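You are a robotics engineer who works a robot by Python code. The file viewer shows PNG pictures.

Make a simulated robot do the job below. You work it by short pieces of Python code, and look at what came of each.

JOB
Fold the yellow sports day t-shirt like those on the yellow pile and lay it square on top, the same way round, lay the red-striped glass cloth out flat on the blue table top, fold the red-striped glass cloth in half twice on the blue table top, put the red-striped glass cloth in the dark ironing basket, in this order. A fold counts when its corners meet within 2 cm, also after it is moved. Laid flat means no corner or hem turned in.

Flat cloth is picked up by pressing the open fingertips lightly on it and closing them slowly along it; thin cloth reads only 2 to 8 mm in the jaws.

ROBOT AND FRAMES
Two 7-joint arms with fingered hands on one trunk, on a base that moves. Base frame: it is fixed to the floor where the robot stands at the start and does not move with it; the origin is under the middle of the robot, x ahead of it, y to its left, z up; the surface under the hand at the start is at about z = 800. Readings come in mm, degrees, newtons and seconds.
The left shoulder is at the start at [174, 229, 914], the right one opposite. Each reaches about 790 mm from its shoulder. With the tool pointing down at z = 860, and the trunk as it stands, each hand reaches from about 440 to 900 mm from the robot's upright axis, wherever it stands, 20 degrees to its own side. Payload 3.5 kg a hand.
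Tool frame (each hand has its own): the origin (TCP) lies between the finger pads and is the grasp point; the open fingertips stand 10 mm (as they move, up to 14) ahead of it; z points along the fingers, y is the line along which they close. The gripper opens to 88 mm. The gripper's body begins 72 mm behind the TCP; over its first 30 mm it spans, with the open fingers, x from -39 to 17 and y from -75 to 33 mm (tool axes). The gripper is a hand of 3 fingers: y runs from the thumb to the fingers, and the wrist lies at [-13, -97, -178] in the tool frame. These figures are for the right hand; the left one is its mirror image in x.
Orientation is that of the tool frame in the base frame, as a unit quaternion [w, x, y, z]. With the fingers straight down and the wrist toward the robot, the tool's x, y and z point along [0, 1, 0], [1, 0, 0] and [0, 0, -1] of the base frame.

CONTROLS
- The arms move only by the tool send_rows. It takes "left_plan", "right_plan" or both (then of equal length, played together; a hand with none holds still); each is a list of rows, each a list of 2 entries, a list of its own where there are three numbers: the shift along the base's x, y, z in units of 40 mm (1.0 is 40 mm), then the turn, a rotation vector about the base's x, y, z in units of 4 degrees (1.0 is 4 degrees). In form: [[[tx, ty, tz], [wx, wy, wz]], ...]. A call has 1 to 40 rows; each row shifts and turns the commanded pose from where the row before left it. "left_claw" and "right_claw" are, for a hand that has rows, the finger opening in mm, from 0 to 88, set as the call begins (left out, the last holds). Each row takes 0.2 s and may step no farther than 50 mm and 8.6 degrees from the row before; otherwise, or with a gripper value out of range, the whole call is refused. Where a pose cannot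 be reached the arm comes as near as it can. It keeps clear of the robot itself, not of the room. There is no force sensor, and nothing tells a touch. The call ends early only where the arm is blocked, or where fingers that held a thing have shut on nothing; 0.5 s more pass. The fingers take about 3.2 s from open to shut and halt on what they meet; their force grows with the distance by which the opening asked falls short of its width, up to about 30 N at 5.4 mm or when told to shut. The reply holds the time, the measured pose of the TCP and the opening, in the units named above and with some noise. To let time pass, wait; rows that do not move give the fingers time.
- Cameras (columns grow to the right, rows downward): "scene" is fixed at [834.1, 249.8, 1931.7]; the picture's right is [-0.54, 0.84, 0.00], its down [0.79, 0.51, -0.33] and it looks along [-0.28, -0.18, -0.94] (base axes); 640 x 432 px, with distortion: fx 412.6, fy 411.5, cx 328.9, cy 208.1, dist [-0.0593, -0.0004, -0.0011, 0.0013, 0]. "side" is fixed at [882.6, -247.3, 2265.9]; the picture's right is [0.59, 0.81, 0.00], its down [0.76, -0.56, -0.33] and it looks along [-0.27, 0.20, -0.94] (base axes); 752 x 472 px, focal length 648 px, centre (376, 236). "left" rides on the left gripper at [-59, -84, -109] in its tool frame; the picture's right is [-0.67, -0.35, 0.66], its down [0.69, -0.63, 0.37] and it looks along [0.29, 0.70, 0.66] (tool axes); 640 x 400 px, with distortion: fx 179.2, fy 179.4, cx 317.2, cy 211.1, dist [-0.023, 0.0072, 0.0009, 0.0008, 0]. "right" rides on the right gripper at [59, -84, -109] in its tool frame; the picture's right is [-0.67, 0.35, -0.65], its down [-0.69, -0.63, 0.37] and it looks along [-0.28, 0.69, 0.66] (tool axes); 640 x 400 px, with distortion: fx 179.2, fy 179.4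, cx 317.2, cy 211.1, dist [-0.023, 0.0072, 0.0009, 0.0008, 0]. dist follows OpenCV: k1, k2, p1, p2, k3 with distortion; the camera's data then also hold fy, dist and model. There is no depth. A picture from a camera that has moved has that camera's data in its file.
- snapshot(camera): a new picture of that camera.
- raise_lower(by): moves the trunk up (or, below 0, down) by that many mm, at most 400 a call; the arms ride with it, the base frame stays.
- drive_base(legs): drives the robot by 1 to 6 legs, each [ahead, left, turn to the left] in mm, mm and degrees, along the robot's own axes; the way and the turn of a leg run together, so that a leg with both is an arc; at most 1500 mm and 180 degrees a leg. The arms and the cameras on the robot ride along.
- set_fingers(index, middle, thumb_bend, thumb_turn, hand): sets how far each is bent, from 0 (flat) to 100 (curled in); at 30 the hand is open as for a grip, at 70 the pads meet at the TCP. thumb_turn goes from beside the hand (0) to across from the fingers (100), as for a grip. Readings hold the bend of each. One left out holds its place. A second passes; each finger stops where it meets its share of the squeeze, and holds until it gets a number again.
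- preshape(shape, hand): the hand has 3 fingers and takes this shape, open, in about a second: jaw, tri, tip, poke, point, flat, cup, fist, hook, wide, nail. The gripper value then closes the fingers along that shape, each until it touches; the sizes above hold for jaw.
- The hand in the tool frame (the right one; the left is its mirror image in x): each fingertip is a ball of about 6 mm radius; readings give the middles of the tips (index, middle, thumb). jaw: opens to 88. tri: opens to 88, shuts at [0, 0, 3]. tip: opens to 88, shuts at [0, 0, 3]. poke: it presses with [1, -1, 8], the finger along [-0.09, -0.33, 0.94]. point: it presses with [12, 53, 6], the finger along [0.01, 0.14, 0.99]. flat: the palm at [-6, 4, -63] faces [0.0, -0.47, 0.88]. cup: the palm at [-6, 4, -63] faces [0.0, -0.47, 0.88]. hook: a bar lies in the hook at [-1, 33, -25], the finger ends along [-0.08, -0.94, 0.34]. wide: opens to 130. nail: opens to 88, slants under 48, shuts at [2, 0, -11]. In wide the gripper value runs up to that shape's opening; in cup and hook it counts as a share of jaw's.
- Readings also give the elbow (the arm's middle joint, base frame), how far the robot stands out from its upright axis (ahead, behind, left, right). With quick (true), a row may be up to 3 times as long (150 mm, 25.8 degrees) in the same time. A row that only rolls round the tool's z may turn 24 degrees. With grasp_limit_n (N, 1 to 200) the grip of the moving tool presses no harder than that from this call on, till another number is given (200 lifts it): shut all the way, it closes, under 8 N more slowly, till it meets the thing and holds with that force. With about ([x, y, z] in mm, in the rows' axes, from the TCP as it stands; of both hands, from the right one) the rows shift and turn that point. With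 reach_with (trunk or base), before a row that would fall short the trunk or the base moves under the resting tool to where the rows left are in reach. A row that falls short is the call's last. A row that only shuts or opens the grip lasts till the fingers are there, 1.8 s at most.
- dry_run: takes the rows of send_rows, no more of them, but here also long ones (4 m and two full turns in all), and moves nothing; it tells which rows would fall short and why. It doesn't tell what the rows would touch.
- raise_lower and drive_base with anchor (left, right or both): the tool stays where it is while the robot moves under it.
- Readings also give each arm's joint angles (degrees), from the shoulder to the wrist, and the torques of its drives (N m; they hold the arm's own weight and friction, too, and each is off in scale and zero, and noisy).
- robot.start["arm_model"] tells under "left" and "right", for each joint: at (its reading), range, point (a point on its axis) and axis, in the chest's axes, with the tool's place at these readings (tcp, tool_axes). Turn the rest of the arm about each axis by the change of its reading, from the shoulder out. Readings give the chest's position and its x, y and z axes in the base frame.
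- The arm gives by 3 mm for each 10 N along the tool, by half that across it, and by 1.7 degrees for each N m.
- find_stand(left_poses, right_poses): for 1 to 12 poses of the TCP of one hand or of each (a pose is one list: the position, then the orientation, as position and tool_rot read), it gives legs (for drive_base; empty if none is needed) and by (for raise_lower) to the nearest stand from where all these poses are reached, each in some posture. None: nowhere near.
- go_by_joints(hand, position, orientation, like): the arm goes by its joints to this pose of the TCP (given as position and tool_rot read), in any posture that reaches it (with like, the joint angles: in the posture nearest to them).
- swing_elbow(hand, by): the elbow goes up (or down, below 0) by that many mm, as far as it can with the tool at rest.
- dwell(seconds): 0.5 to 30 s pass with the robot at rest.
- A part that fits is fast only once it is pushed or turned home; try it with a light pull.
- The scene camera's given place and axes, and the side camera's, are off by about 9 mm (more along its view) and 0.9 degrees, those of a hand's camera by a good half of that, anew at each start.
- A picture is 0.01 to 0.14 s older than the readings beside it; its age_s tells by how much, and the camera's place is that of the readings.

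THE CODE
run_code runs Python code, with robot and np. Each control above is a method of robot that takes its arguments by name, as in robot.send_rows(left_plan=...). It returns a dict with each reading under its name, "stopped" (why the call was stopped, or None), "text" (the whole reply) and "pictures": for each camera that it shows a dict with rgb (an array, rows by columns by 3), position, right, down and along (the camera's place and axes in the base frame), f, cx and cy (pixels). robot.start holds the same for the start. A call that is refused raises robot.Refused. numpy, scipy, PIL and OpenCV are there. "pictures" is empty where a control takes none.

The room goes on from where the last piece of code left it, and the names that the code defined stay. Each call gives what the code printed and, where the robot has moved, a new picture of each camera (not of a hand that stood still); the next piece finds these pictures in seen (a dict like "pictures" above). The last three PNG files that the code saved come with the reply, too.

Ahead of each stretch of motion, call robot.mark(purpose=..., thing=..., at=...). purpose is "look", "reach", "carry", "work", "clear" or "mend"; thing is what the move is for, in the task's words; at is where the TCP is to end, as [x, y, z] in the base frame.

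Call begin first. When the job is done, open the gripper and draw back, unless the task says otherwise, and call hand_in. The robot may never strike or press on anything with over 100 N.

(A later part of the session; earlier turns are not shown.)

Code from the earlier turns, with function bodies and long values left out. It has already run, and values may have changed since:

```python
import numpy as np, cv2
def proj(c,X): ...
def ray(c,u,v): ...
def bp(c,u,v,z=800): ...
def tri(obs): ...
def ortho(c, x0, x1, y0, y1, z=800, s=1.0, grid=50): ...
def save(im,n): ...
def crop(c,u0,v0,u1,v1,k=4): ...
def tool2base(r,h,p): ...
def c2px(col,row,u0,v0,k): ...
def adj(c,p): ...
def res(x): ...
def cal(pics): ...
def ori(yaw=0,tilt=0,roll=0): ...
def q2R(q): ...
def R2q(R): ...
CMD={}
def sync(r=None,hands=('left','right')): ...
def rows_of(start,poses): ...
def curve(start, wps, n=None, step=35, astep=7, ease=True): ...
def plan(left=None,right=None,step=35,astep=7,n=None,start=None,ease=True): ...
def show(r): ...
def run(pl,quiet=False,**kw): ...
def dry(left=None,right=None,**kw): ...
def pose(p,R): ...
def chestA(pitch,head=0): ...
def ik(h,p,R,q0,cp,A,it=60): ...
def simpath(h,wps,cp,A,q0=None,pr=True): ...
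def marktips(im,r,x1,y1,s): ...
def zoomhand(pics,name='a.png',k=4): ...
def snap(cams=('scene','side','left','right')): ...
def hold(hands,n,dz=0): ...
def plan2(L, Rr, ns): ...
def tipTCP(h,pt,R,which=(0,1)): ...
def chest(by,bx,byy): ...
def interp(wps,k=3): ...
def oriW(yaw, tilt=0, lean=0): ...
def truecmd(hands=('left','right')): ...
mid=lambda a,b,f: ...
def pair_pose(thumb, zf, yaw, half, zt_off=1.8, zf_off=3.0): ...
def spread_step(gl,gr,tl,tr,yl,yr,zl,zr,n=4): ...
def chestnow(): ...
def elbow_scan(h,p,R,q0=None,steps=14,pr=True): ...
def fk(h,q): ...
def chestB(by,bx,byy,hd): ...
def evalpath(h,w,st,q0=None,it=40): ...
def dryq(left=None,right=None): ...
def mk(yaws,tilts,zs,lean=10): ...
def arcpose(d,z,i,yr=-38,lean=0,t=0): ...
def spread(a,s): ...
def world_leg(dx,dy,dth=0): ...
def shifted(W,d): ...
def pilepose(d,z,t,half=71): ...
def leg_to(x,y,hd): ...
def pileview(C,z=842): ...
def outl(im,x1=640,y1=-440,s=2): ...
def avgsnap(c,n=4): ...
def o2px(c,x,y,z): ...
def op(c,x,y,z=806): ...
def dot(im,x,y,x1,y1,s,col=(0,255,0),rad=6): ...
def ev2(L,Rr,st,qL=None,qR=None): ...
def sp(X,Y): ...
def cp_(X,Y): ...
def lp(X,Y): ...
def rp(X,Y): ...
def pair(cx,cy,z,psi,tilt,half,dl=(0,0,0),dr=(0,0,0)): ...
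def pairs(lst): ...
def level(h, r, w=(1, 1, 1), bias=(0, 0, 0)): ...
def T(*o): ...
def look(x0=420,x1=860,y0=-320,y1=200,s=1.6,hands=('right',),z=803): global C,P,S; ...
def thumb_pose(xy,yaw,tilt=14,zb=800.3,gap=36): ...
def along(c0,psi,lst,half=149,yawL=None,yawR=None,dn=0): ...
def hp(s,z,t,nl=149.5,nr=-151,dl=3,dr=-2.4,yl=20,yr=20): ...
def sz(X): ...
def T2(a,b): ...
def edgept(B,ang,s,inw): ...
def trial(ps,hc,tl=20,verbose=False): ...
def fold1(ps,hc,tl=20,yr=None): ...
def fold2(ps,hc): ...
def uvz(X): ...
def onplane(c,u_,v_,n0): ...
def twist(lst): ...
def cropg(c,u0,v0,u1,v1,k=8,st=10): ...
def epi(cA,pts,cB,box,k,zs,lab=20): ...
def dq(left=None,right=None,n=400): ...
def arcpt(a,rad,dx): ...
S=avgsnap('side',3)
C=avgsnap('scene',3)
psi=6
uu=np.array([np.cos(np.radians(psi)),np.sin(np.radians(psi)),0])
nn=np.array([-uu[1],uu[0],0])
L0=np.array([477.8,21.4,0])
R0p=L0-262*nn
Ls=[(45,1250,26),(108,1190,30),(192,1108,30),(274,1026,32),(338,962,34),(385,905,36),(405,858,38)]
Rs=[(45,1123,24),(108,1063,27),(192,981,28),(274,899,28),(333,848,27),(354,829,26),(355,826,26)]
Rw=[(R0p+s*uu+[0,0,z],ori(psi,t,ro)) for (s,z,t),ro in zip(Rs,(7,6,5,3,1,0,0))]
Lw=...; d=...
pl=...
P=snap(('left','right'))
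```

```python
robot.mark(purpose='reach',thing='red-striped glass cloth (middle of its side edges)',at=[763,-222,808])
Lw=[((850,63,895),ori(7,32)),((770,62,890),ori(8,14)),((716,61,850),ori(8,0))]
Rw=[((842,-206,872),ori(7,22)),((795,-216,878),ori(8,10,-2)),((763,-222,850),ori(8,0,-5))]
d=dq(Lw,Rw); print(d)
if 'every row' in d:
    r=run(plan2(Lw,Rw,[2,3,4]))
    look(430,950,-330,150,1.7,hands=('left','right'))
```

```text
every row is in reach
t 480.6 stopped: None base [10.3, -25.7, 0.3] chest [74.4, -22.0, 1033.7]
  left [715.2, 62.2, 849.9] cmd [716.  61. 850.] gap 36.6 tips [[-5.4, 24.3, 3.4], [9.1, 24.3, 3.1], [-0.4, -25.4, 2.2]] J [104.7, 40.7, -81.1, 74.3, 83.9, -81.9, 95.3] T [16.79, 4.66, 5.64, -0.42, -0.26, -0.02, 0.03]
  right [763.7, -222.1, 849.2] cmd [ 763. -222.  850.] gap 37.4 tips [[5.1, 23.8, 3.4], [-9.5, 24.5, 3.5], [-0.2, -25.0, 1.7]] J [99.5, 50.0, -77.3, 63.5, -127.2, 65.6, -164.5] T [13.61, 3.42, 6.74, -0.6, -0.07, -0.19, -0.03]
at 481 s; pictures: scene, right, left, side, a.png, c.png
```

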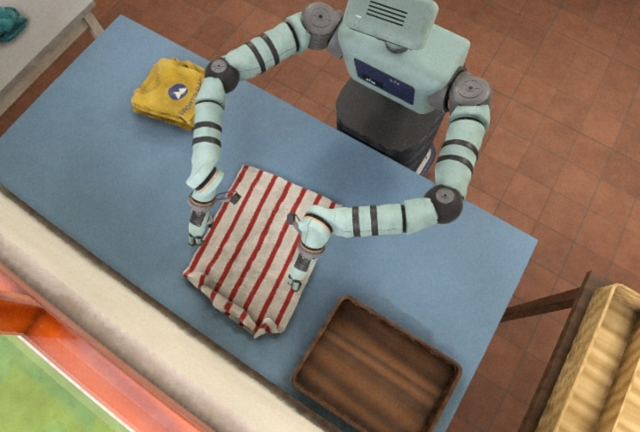

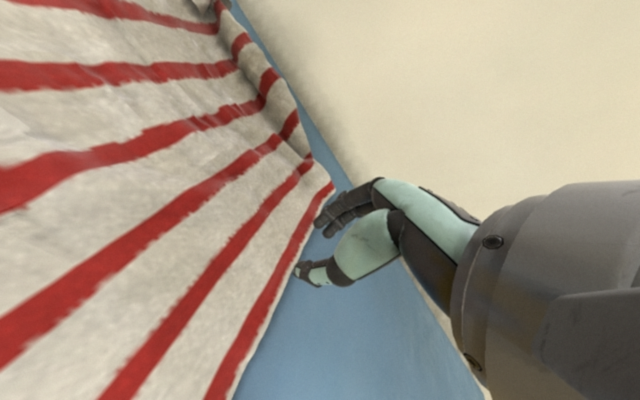

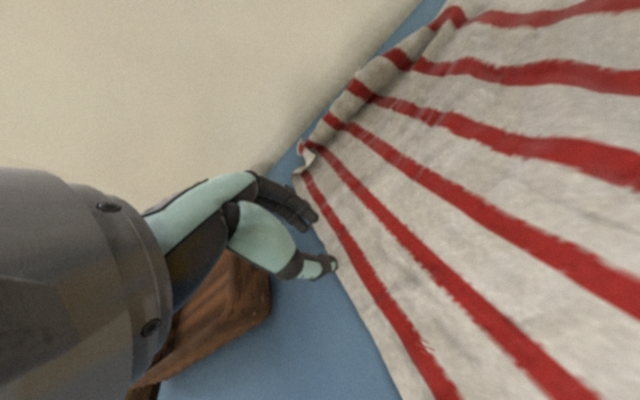

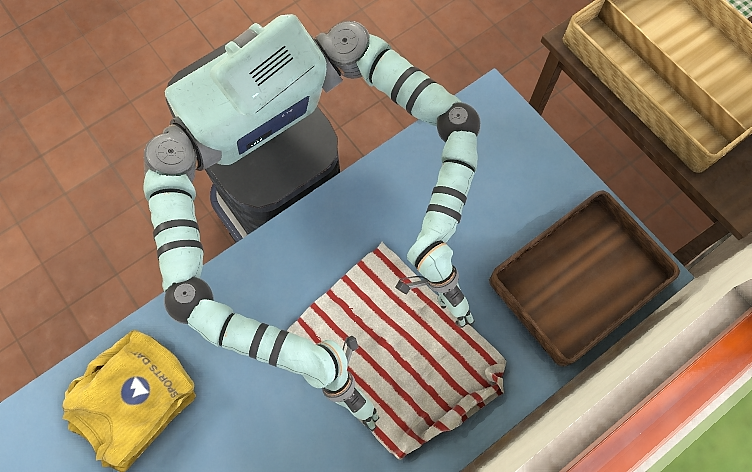

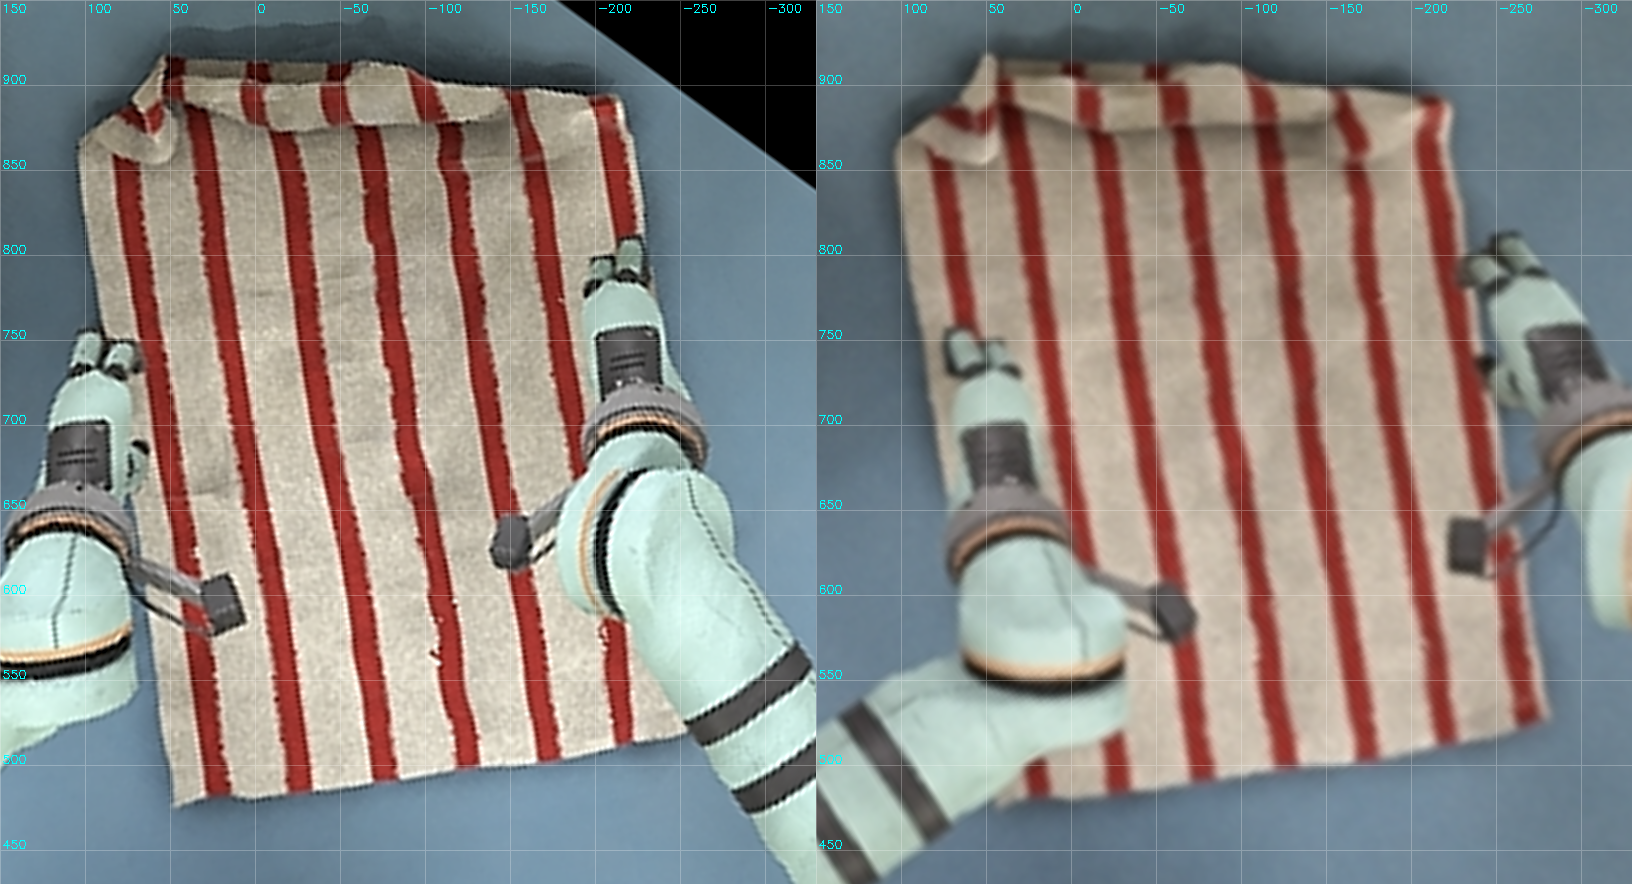

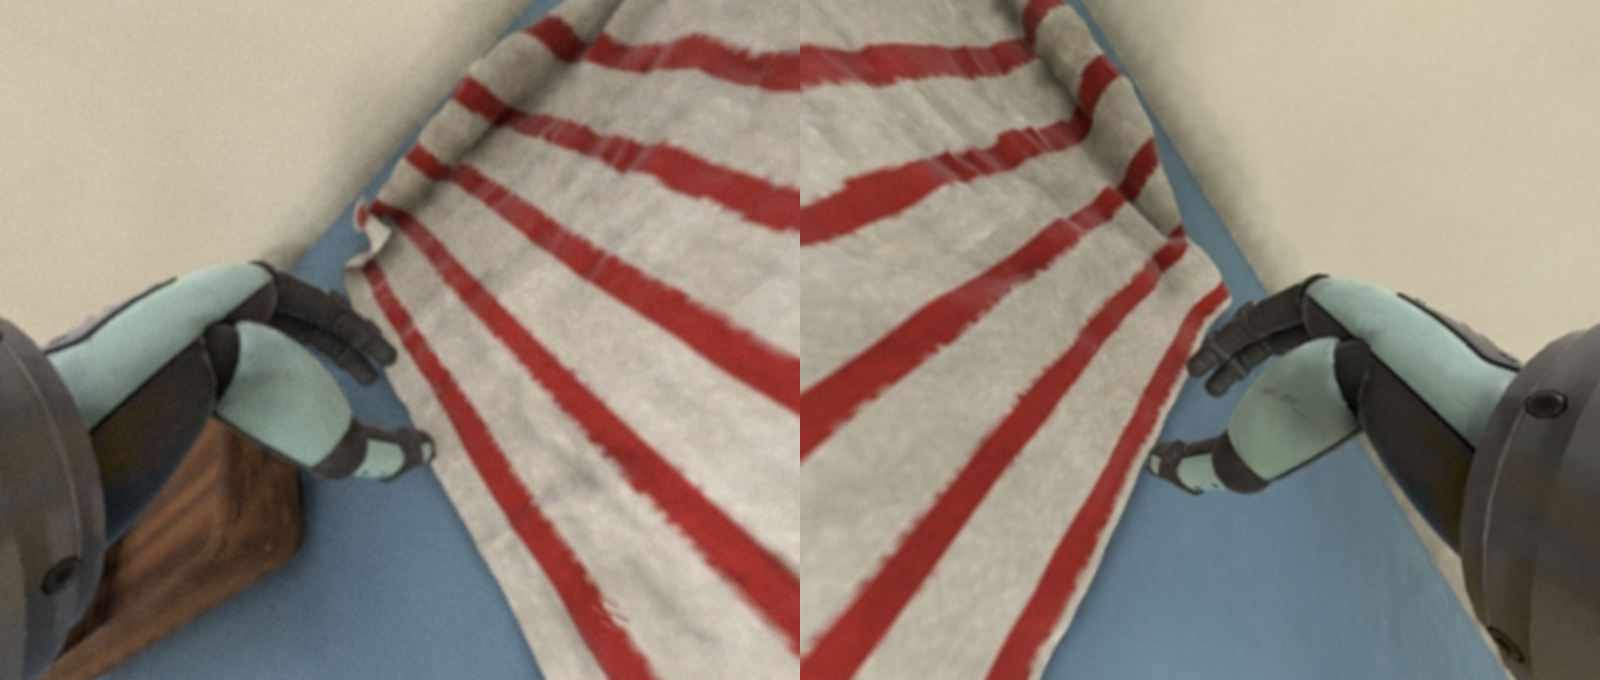

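```python
a=np.hstack([ortho(S,450,530,0,80,z=803,s=6,grid=10),ortho(C,450,530,0,80,z=803,s=6,grid=10),ortho(C,490,570,-310,-230,z=803,s=6,grid=10)])
save(a,'a.png')
b=np.hstack([ortho(P['left'],640,820,10,130,z=803,s=5,grid=20),ortho(P['right'],690,870,-280,-160,z=803,s=5,grid=20)])
save(b,'b.png')
```

```text
at 481 s; pictures: a.png, b.png
```

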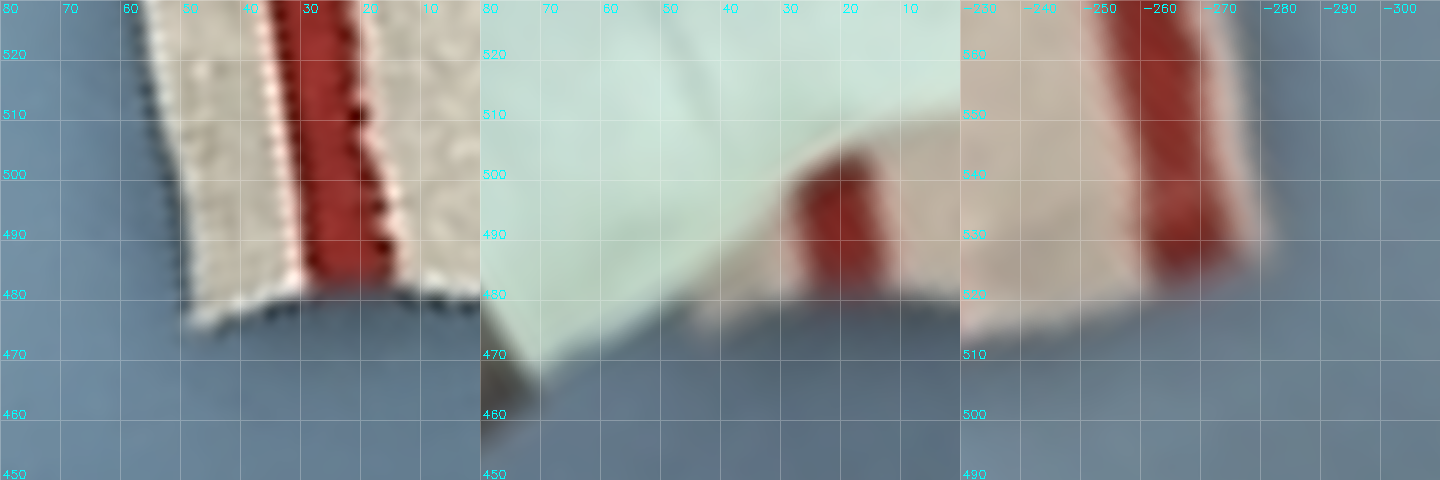

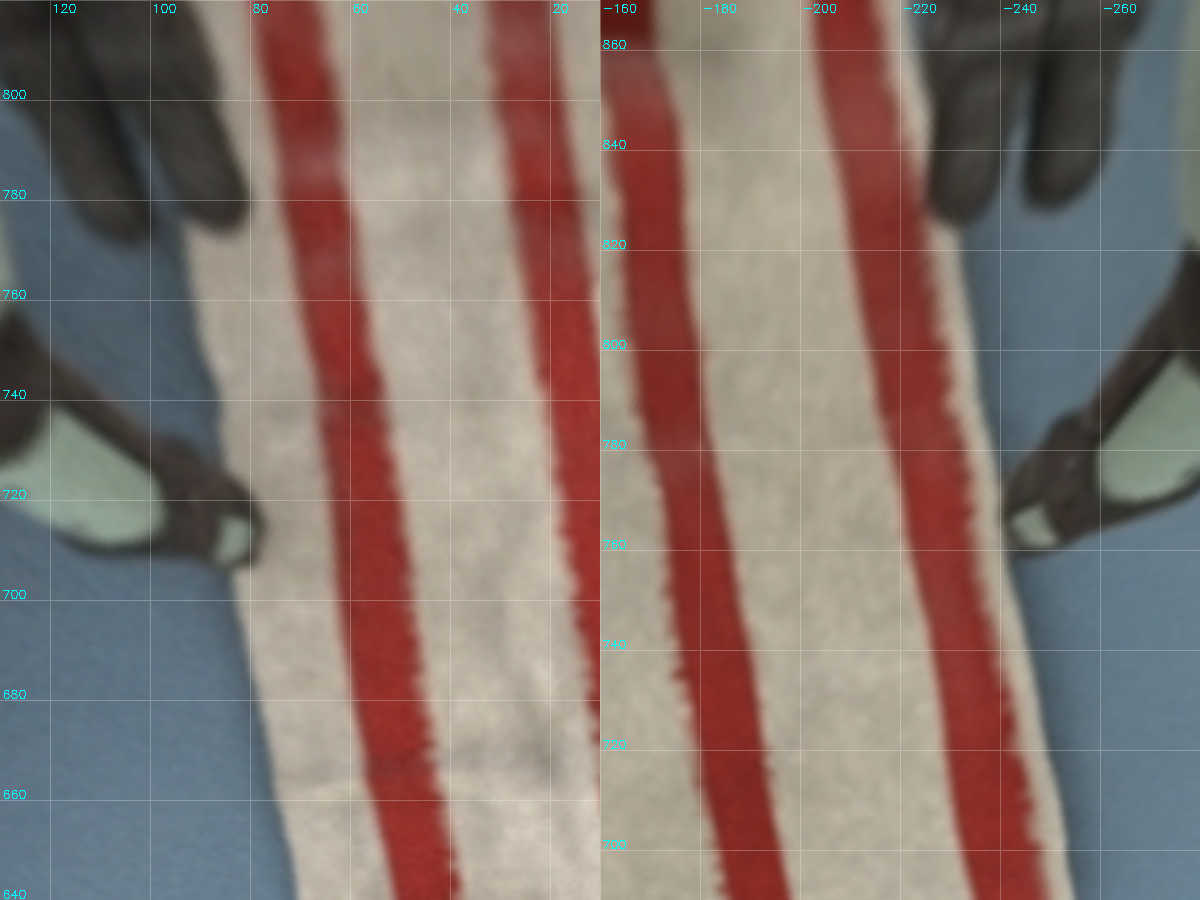

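```python
BL=np.array([474.5,47,808.3]); BR=np.array([526.5,-282,808.3])
pL=edgept(BL,8.5,240.3,-19)+[0.5,-1,0]; pR=edgept(BR,10,241.5,19)
print(pL,pR,np.linalg.norm(pL-pR))
RL=ori(9,0); RR=ori(9,0,-5)
Lw=[(pL+[0,0,12],RL),(pL,RL)]; Rw=[(pR+[0,0,12],RR),(pR,RR)]
d=dq(Lw,Rw); print(d)
if 'every row' in d:
    r=run(plan2(Lw,Rw,[2,3]))
    P=snap(('left','right')); save(np.hstack([crop(P[h],200,130,440,340,3) for h in ('left','right')]),'c.png')
```

```text
[715.46889078  62.72730009 808.3       ] [ 761.03175698 -221.35261779  808.3       ] 287.71057421857626
every row is in reach
t 482.1 stopped: None base [10.3, -25.7, 0.3] chest [72.7, -22.0, 1034.1]
  left [714.0, 63.6, 810.5] cmd [715.5  62.7 808.3] gap 37.0 tips [[-5.4, 24.3, 3.4], [9.1, 24.3, 3.1], [-0.4, -24.0, 1.5]] J [101.0, 38.9, -82.2, 73.2, 79.2, -79.1, 97.0] T [13.72, 2.98, 4.15, -0.26, 0.29, -0.04, -0.03]
  right [761.7, -220.9, 810.1] cmd [ 761.  -221.4  808.3] gap 37.4 tips [[5.1, 23.8, 3.4], [-9.5, 24.5, 3.5], [-0.2, -25.0, 1.7]] J [95.6, 48.5, -77.6, 62.8, -128.2, 60.9, -162.4] T [10.35, 3.11, 4.43, 0.14, 0.21, 0.23, -0.05]
at 482 s; pictures: scene, right, left, side, c.png
```

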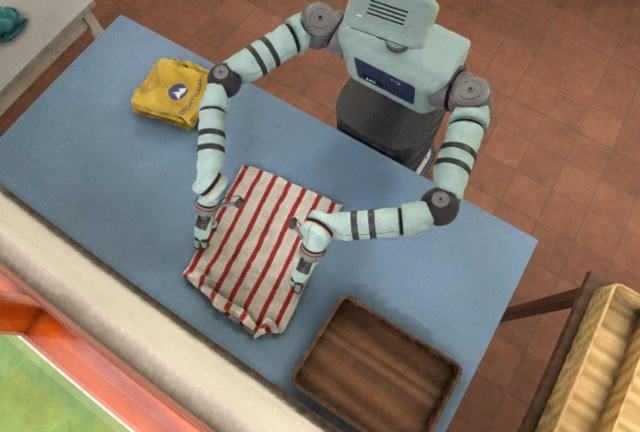

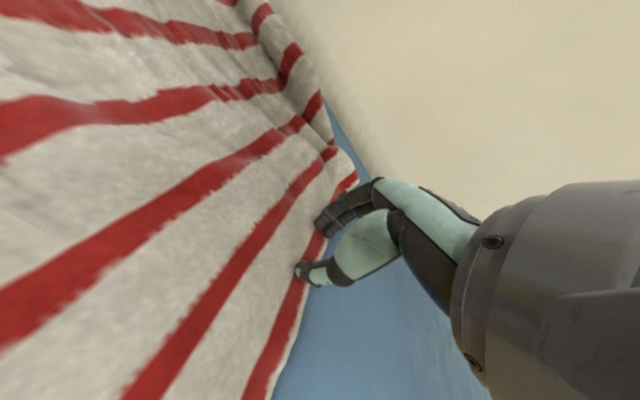

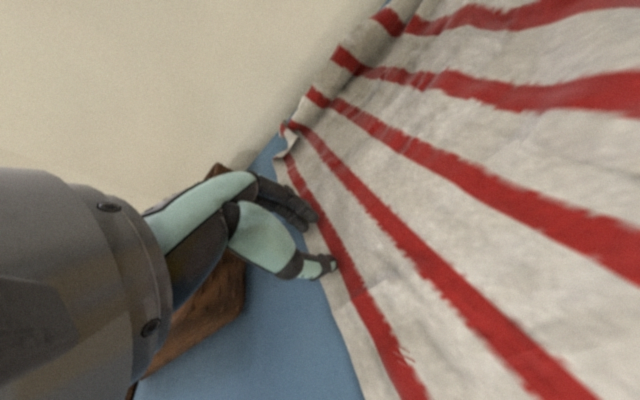

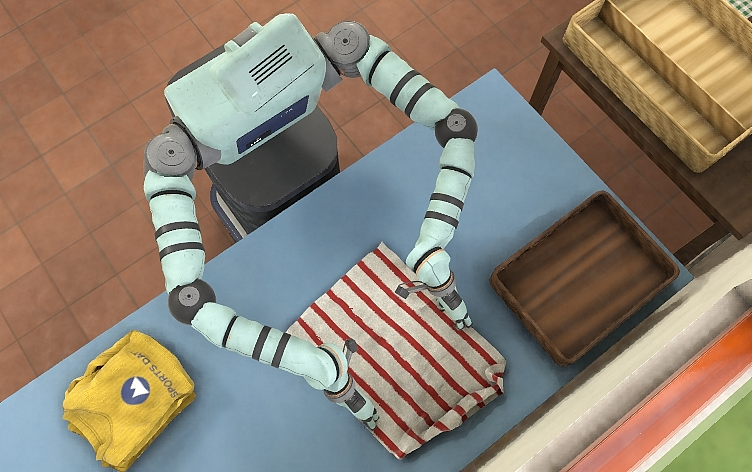

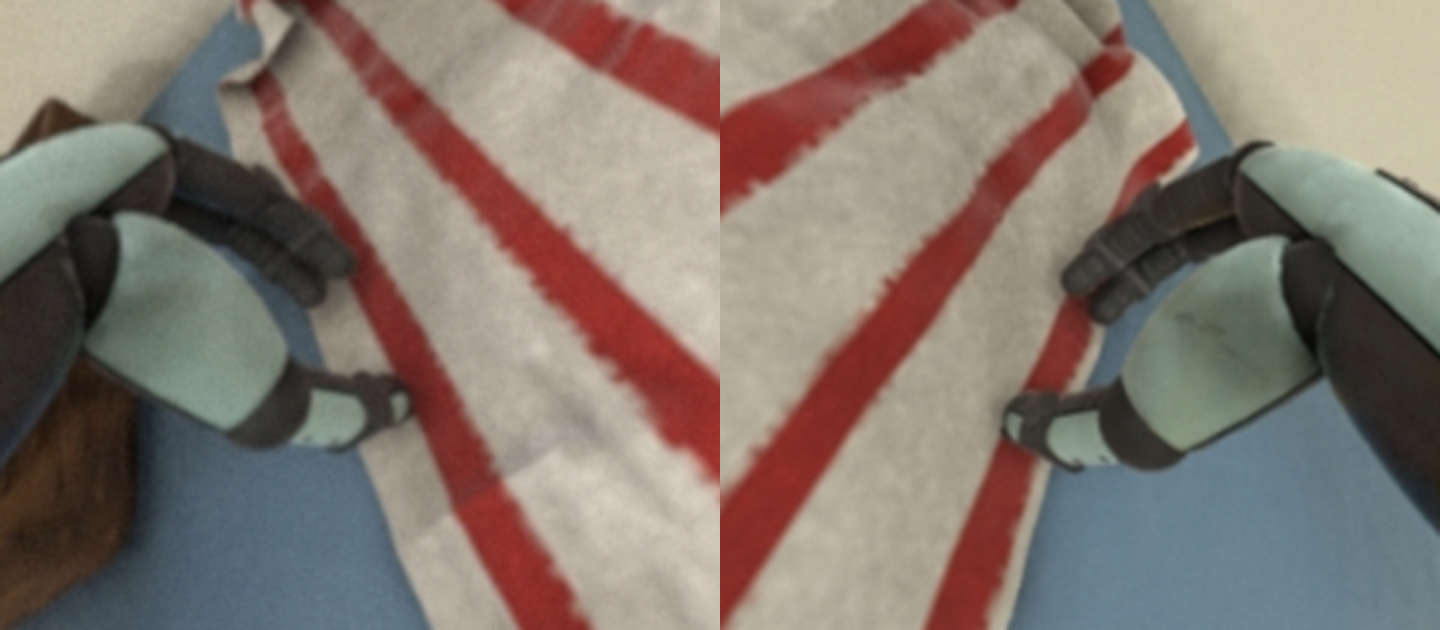

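```python
r=run(hold(('left','right'),9),left_claw=0,right_claw=0)
P=snap(('left','right')); save(np.hstack([crop(P[h],200,130,440,340,3) for h in ('left','right')]),'c.png')
c0=(CMD['left'][0]+CMD['right'][0])/2; print(c0)
h=146.
lst=[(c0[0],c0[1],838,9,1,144.5,9,9),(732,-80,930,10,10,h,10,10),(676,-86,1045,14,20,h,14,14),(580,-100,1074,20,22,h,20,20),(510,-114,1070,24,20,h,24,22)]
Lw,Rw=twist(lst); print(dq(Lw,Rw))
```

```text
t 486.4 stopped: None base [10.3, -25.7, 0.3] chest [72.3, -22.2, 1033.9]
  left [714.1, 63.1, 811.5] cmd [715.5  62.7 808.3] gap 0.0 tips [[-5.1, -0.8, 2.8], [10.4, -0.8, 3.7], [1.4, -7.1, 3.1]] J [101.1, 38.9, -82.2, 73.1, 79.3, -79.1, 96.8] T [12.64, 4.32, 3.43, -0.52, 0.07, -0.23, -0.02]
  right [761.3, -221.1, 810.2] cmd [ 761.  -221.4  808.3] gap 0.0 tips [[5.6, 1.6, 2.5], [-8.9, -0.8, 4.1], [0.8, -8.1, 2.2]] J [95.6, 48.4, -77.6, 62.6, -128.1, 61.0, -162.5] T [10.93, 3.18, 4.78, 0.2, 0.07, 0.01, 0.0]
[738.25032388 -79.31265885 808.3       ]
every row is in reach
at 486 s; pictures: scene, right, left, side, c.png
```

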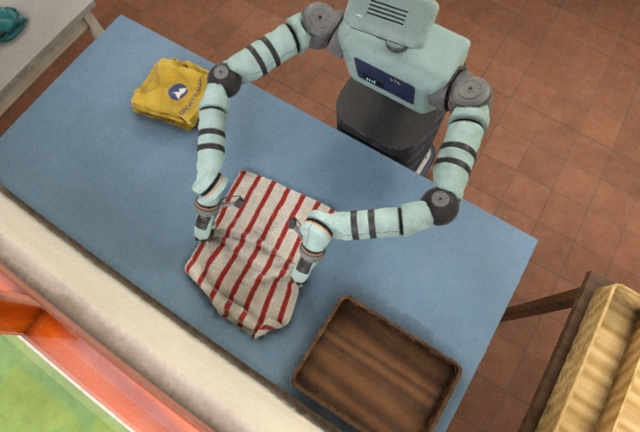

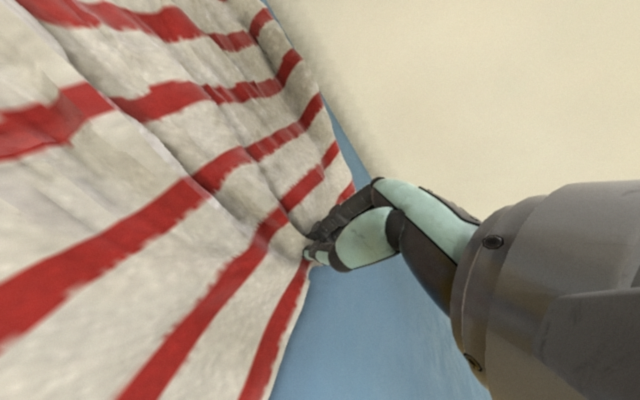

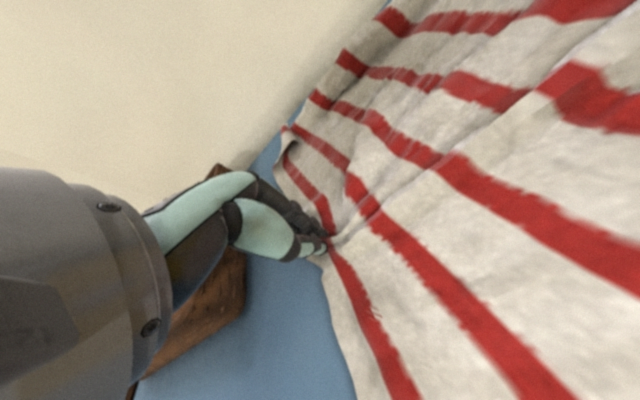

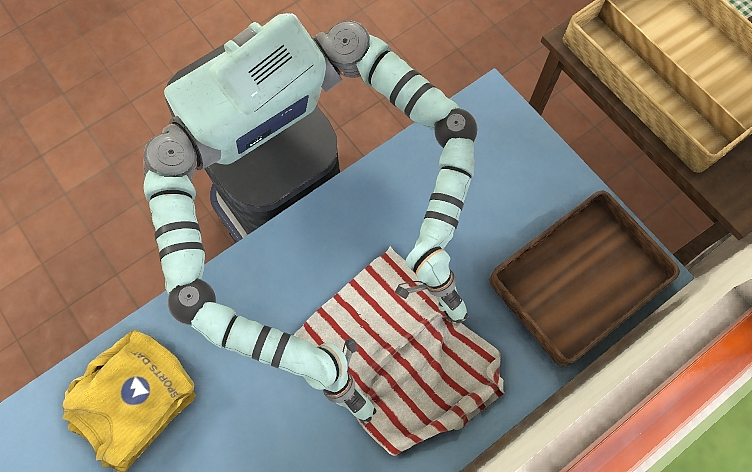

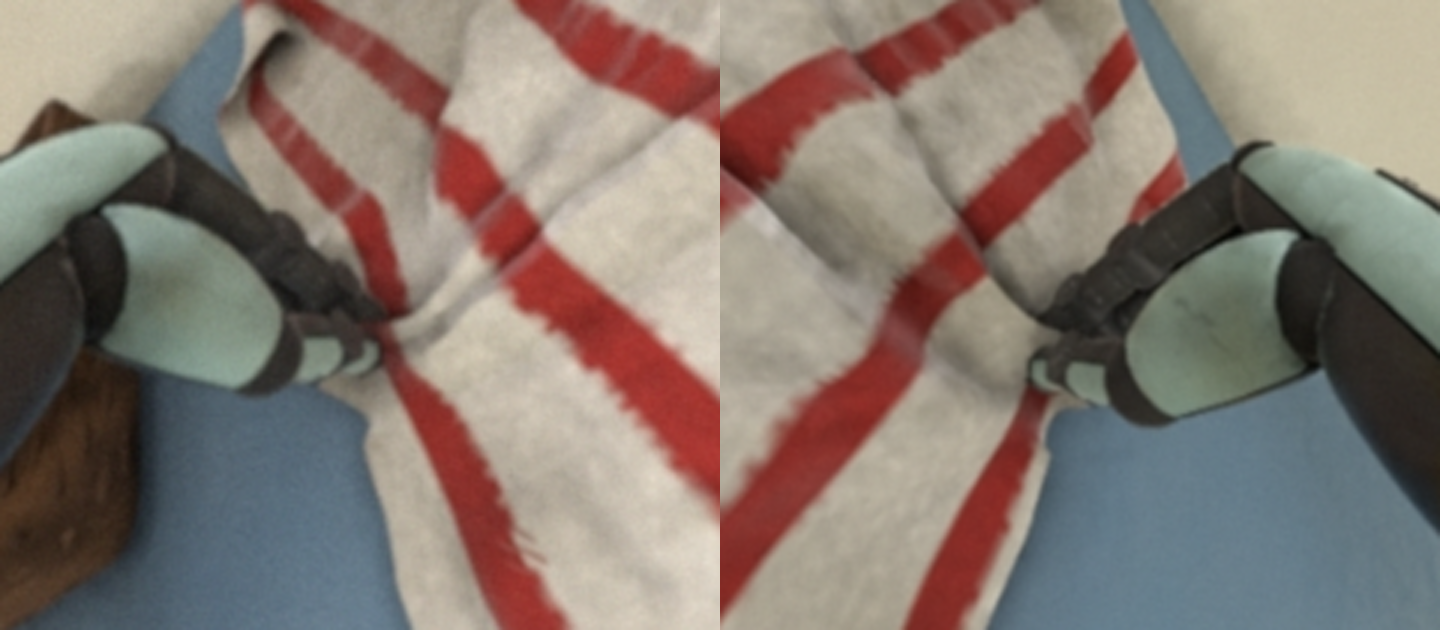

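```python
robot.mark(purpose='work',thing='red-striped glass cloth (first fold)',at=[570,-247,1070])
r=run(plan2(Lw,Rw,[2,4,5,4,5]))
robot.dwell(seconds=1.0)
P=snap(('left','right')); S=avgsnap('side',3); C=avgsnap('scene',3)
save(np.hstack([P['left']['rgb'],P['right']['rgb']]),'a.png'); save(cropg(C,210,90,380,230,6),'b.png'); save(cropg(S,250,170,410,370,5),'c.png')
```

```text
t 491.0 stopped: None base [10.3, -25.7, 0.3] chest [72.9, -22.8, 1033.3]
  left [450.1, 20.7, 1069.8] cmd [ 450.6   19.4 1070. ] gap 0.0 tips [[-5.1, -0.8, 2.8], [8.2, -1.8, 3.3], [1.4, -7.1, 3.1]] J [158.7, 45.6, -94.9, 123.3, 132.9, -123.5, 168.1] T [9.16, 3.53, 3.49, -3.36, -0.31, -0.48, 0.04]
  right [570.1, -247.6, 1069.1] cmd [ 569.4 -247.4 1070. ] gap 0.0 tips [[5.6, 1.6, 2.5], [-8.9, -0.8, 4.1], [0.8, -8.1, 2.2]] J [102.6, 95.4, -56.8, 119.6, -113.6, 64.2, -159.1] T [7.26, 2.07, 7.22, -2.14, -0.13, -0.33, -0.01]
at 492 s; pictures: scene, right, left, side, a.png, b.png, c.png
```

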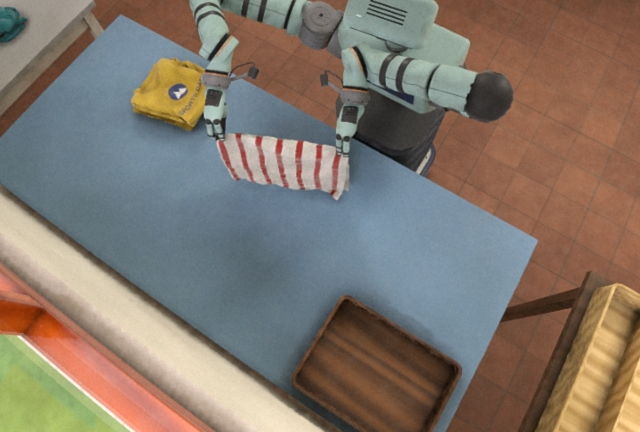

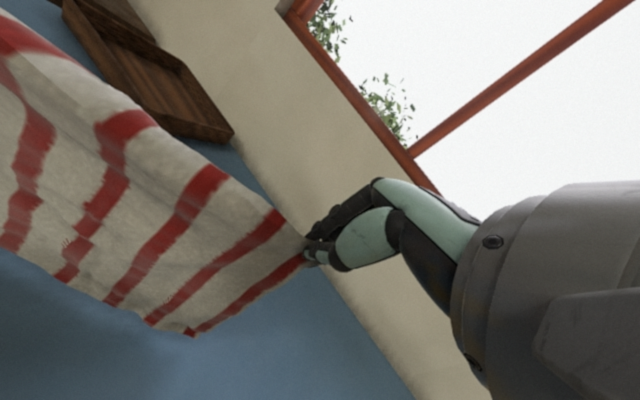

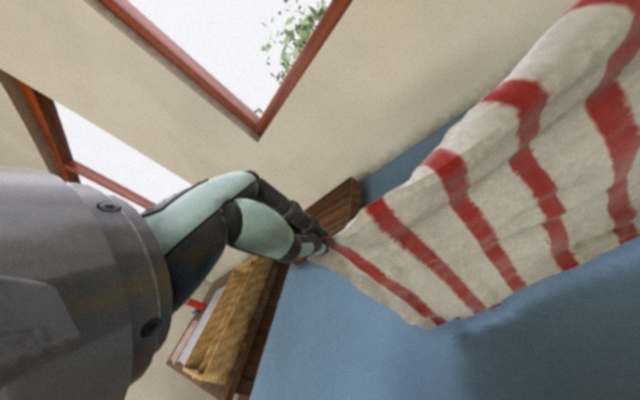

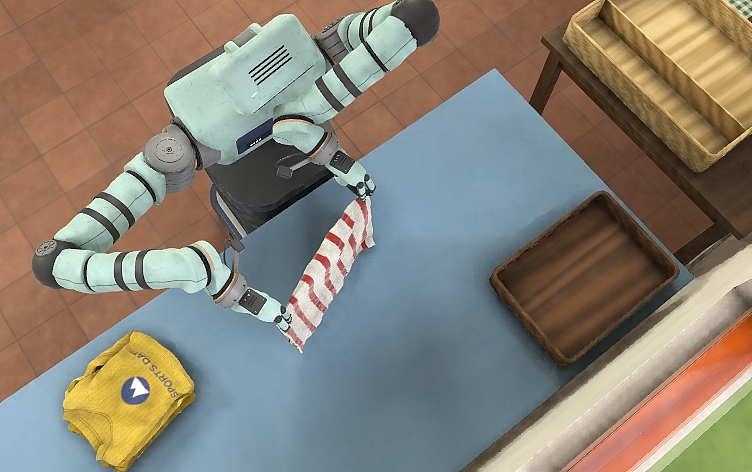

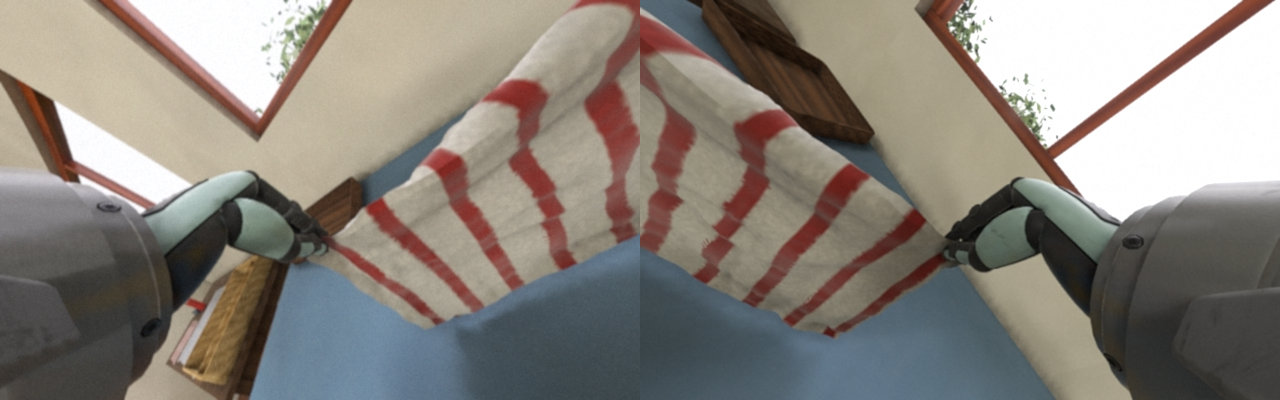

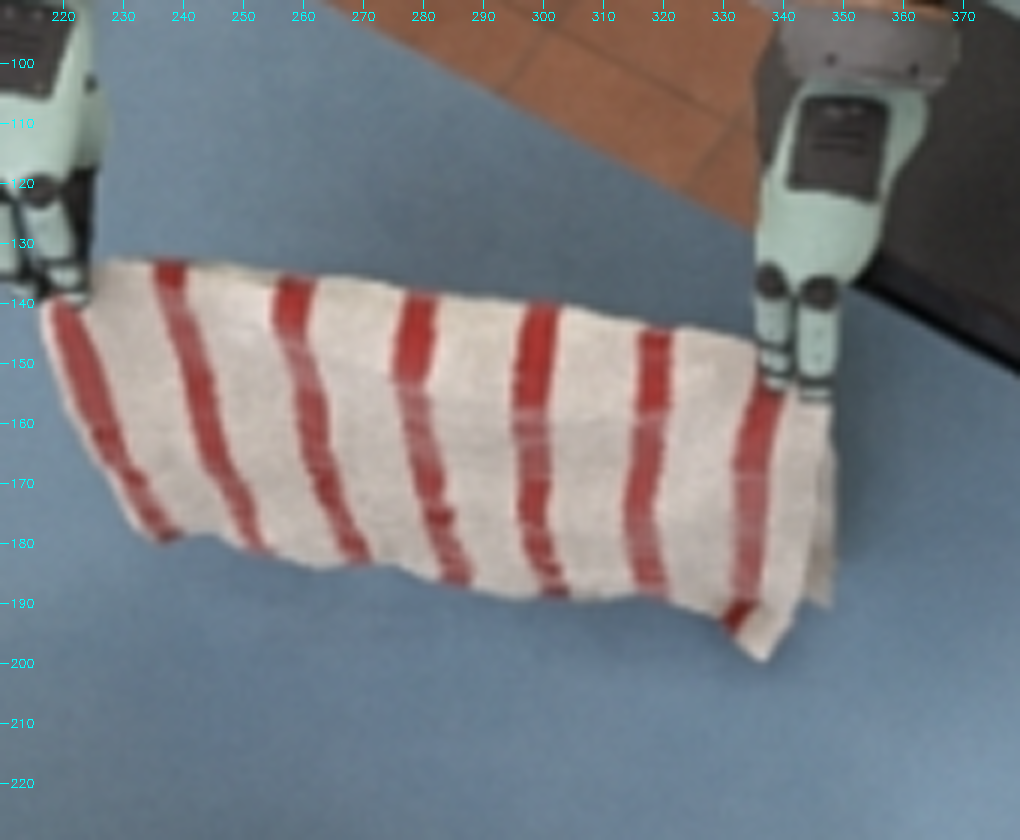

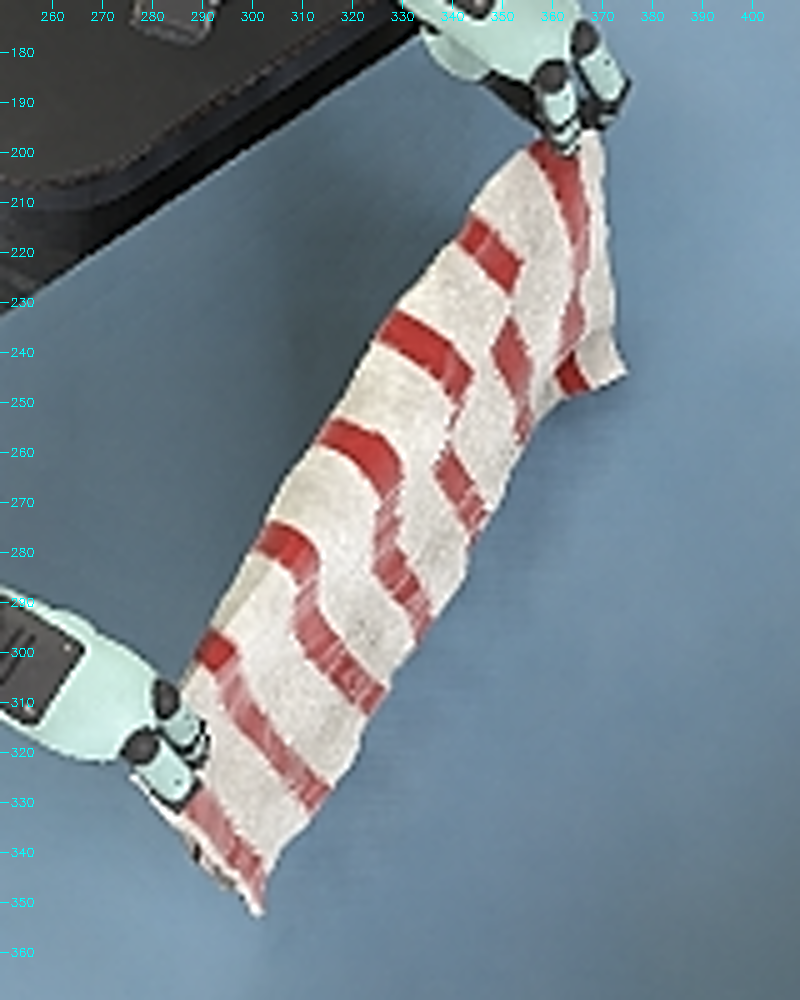

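```python
P={h:avgsnap(h,3) for h in ('left','right')}; S=avgsnap('side',6); C=avgsnap('scene',6)
save(np.hstack([cropg(C,315,170,360,210,12),cropg(S,345,220,390,260,12)]),'a.png')
save(np.hstack([cropg(P['left'],400,290,500,350,8),cropg(P['right'],140,290,240,350,8)]),'b.png')
save(np.hstack([cropg(C,220,155,265,195,12),cropg(S,275,320,320,360,12)]),'c.png')
for nm,a,b in [('TL tip',(374.5,244.5),(337,199.5)),('TL crease out',(372,236),(341.5,192)),('TL crease in',(361,243),(330.5,192)),('TR',(302,352.5),(235,180))]:
    X,e=tri([(S,*a),(C,*b)]); print(nm,X.round(0),np.round(e,1),proj(P['left'],X).round(0),proj(P['right'],X).round(0))
```

```text
TL tip [476.  26. 819.] [1.1 1.1] [440. 310.] [-67. 180.]
TL crease out [460.  29. 844.] [3.4 3.4] [432. 316.] [-134.  156.]
TL crease in [463.   0. 829.] [5. 5.] [459. 315.] [-94. 196.]
TR [ 589. -254.  836.] [0.1 0.1] [751. 139.] [207. 323.]
at 492 s; pictures: a.png, b.png, c.png
```

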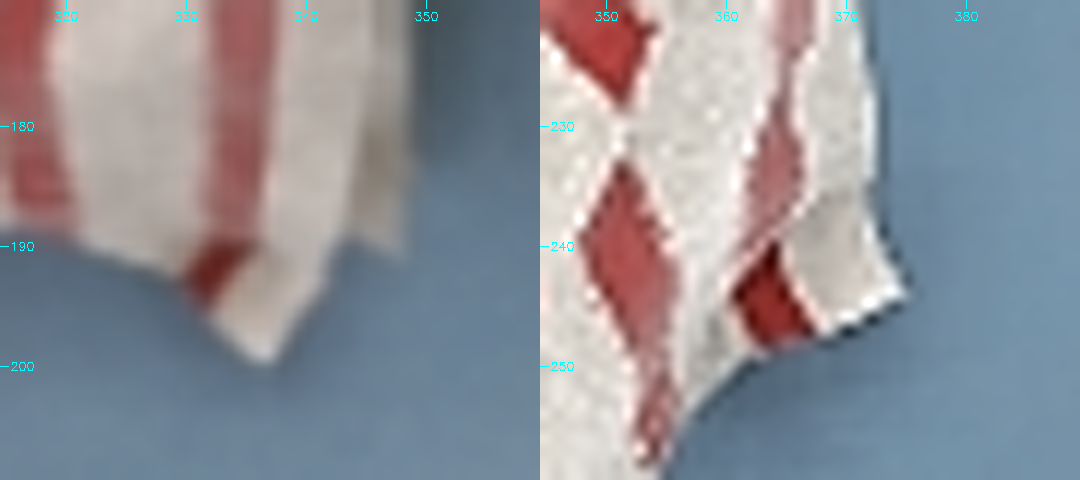

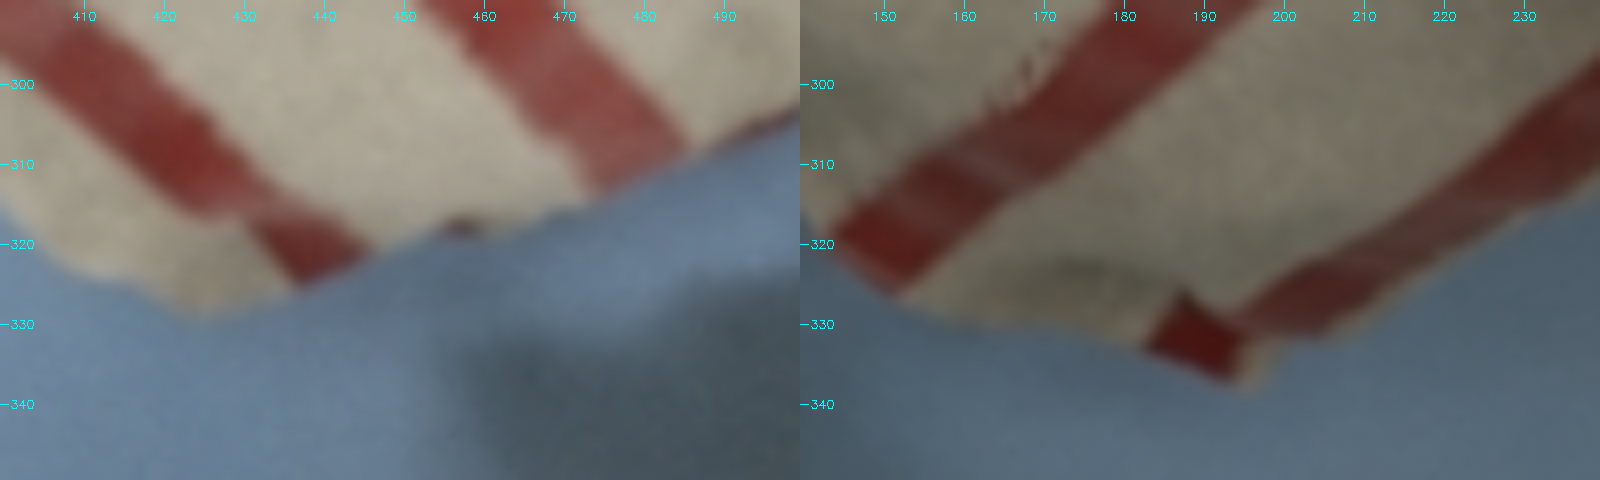

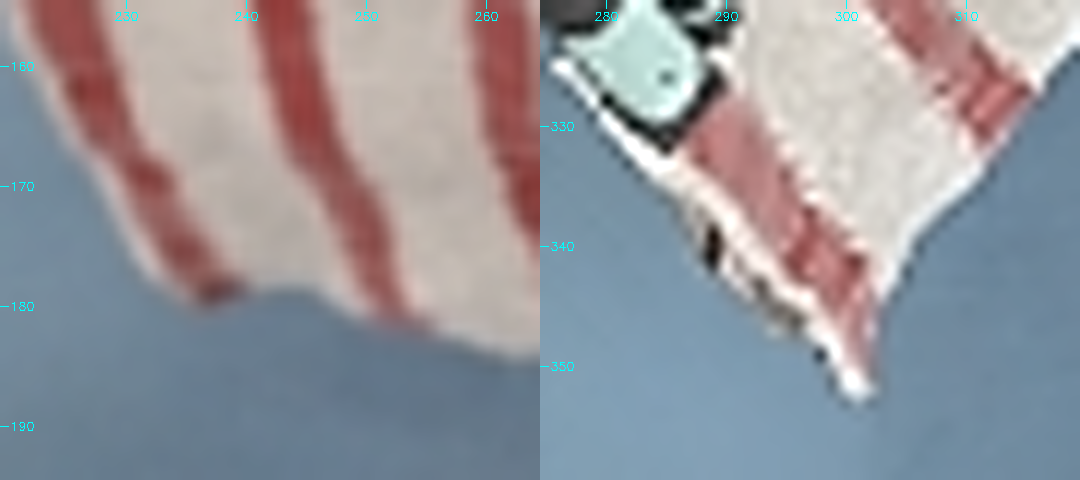

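```python
psi=24; uu=np.array([np.cos(np.radians(psi)),np.sin(np.radians(psi)),0]); nn=np.array([-uu[1],uu[0],0])
cE=np.array([530,-112,0.]); cH=cE+262*uu
print(cH)
lay=[(-130,1072,22,21),(0,1070,24,20),(-22,1054,24,20),(-60,1030,24,20),(-126,966,24,21),(-199,892,22,22),(-247,840,18,22),(-262,824,16,22)]
Lw,Rw=along(cH[:2],psi,lay,half=146.5)
print(dq(Lw,Rw))
print([w[0].round(0) for w in Lw]); print([w[0].round(0) for w in Rw])
```

```text
[769.3489099   -5.43499951   0.        ]
left hand would fall short: row 6, 7, 8 (row 6: joint 7 at its end (1 is at the shoulder); short by 7.0 mm and 0.0 degrees; another posture of the arm reaches the last pose; with reach_with the robot looks for a place from which the rows are in reach) | right hand would fall short: row 2 (row 2: joint 7 at its end (1 is at the shoulder); short by 30.0 mm and 0.0 degrees; another posture of the arm reaches the last pose; with reach_with the robot looks for a place from which the rows are in reach)
[array([ 591.,   76., 1072.]), array([ 710.,  128., 1070.]), array([ 690.,  119., 1054.]), array([ 655.,  104., 1030.]), array([595.,  77., 966.]), array([528.,  47., 892.]), array([484.,  28., 840.]), array([470.,  22., 824.])]
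[array([ 710., -192., 1072.]), array([ 829., -139., 1070.]), array([ 809., -148., 1054.]), array([ 774., -164., 1030.]), array([ 714., -191.,  966.]), array([ 647., -220.,  892.]), array([ 603., -240.,  840.]), array([ 590., -246.,  824.])]
at 492 s; pictures: scene, side
```

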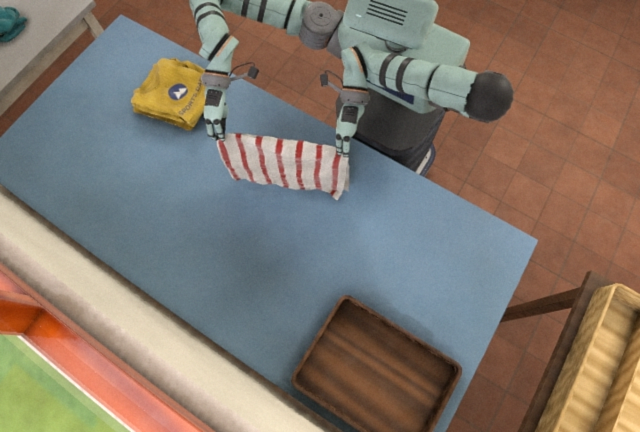

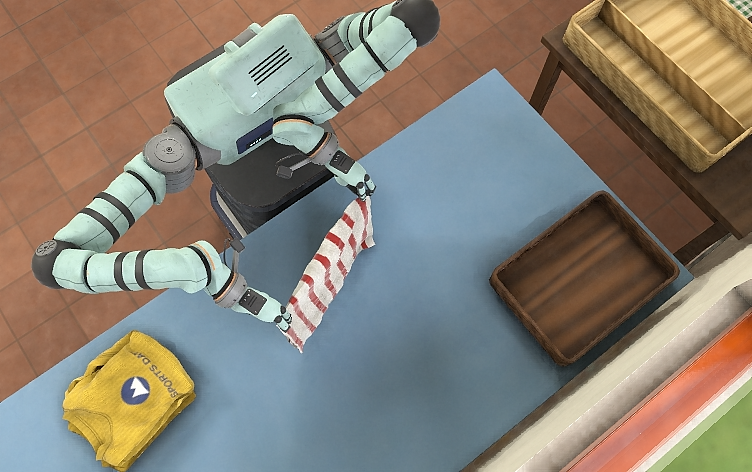

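```python
def dplan(pl,n=200):
    a={h+'_plan':rows_of(CMD[h],v) for h,v in pl.items()}
    t=robot.dry_run(**a)['text']
    return ' | '.join(l[:n] for l in t.split('\n') if 'fingertips' not in l)
def two(c0,psi,lst,half):
    uu=np.array([np.cos(np.radians(psi)),np.sin(np.radians(psi)),0]); nn=np.array([-uu[1],uu[0],0]); L=[];Rr=[]
    for s,z,yl,tl,yr,tr in lst:
        c=np.array([c0[0],c0[1],z],float)+s*uu
        L.append((c+half*nn,ori(yl,tl))); Rr.append((c-half*nn,ori(yr,tr)))
    return L,Rr
lay=[(-130,1072,24,20,20,25),(0,1070,24,22,18,30),(0,1069,24,22,18,30),(-22,1054,24,22,18,30),(-60,1030,24,22,19,29),(-126,966,23,20,20,26),(-199,892,21,16,21,22),(-247,840,19,11,22,18),(-262,824,18,10,22,16)]
Lw,Rw=two(cH,psi,lay,146.5)
pl=plan2(Lw,Rw,[5,7,2,2,2,3,4,3,2]); print(len(pl['left'])); print(dplan(pl))
```

```text
30
left hand would fall short: row 28, 29, 30 (row 28: joint 7 at its end (1 is at the shoulder); short by 10.0 mm and 1.0 degrees; another posture of the arm reaches the last pose; with reach_with the r
at 492 s; pictures: scene, side
```

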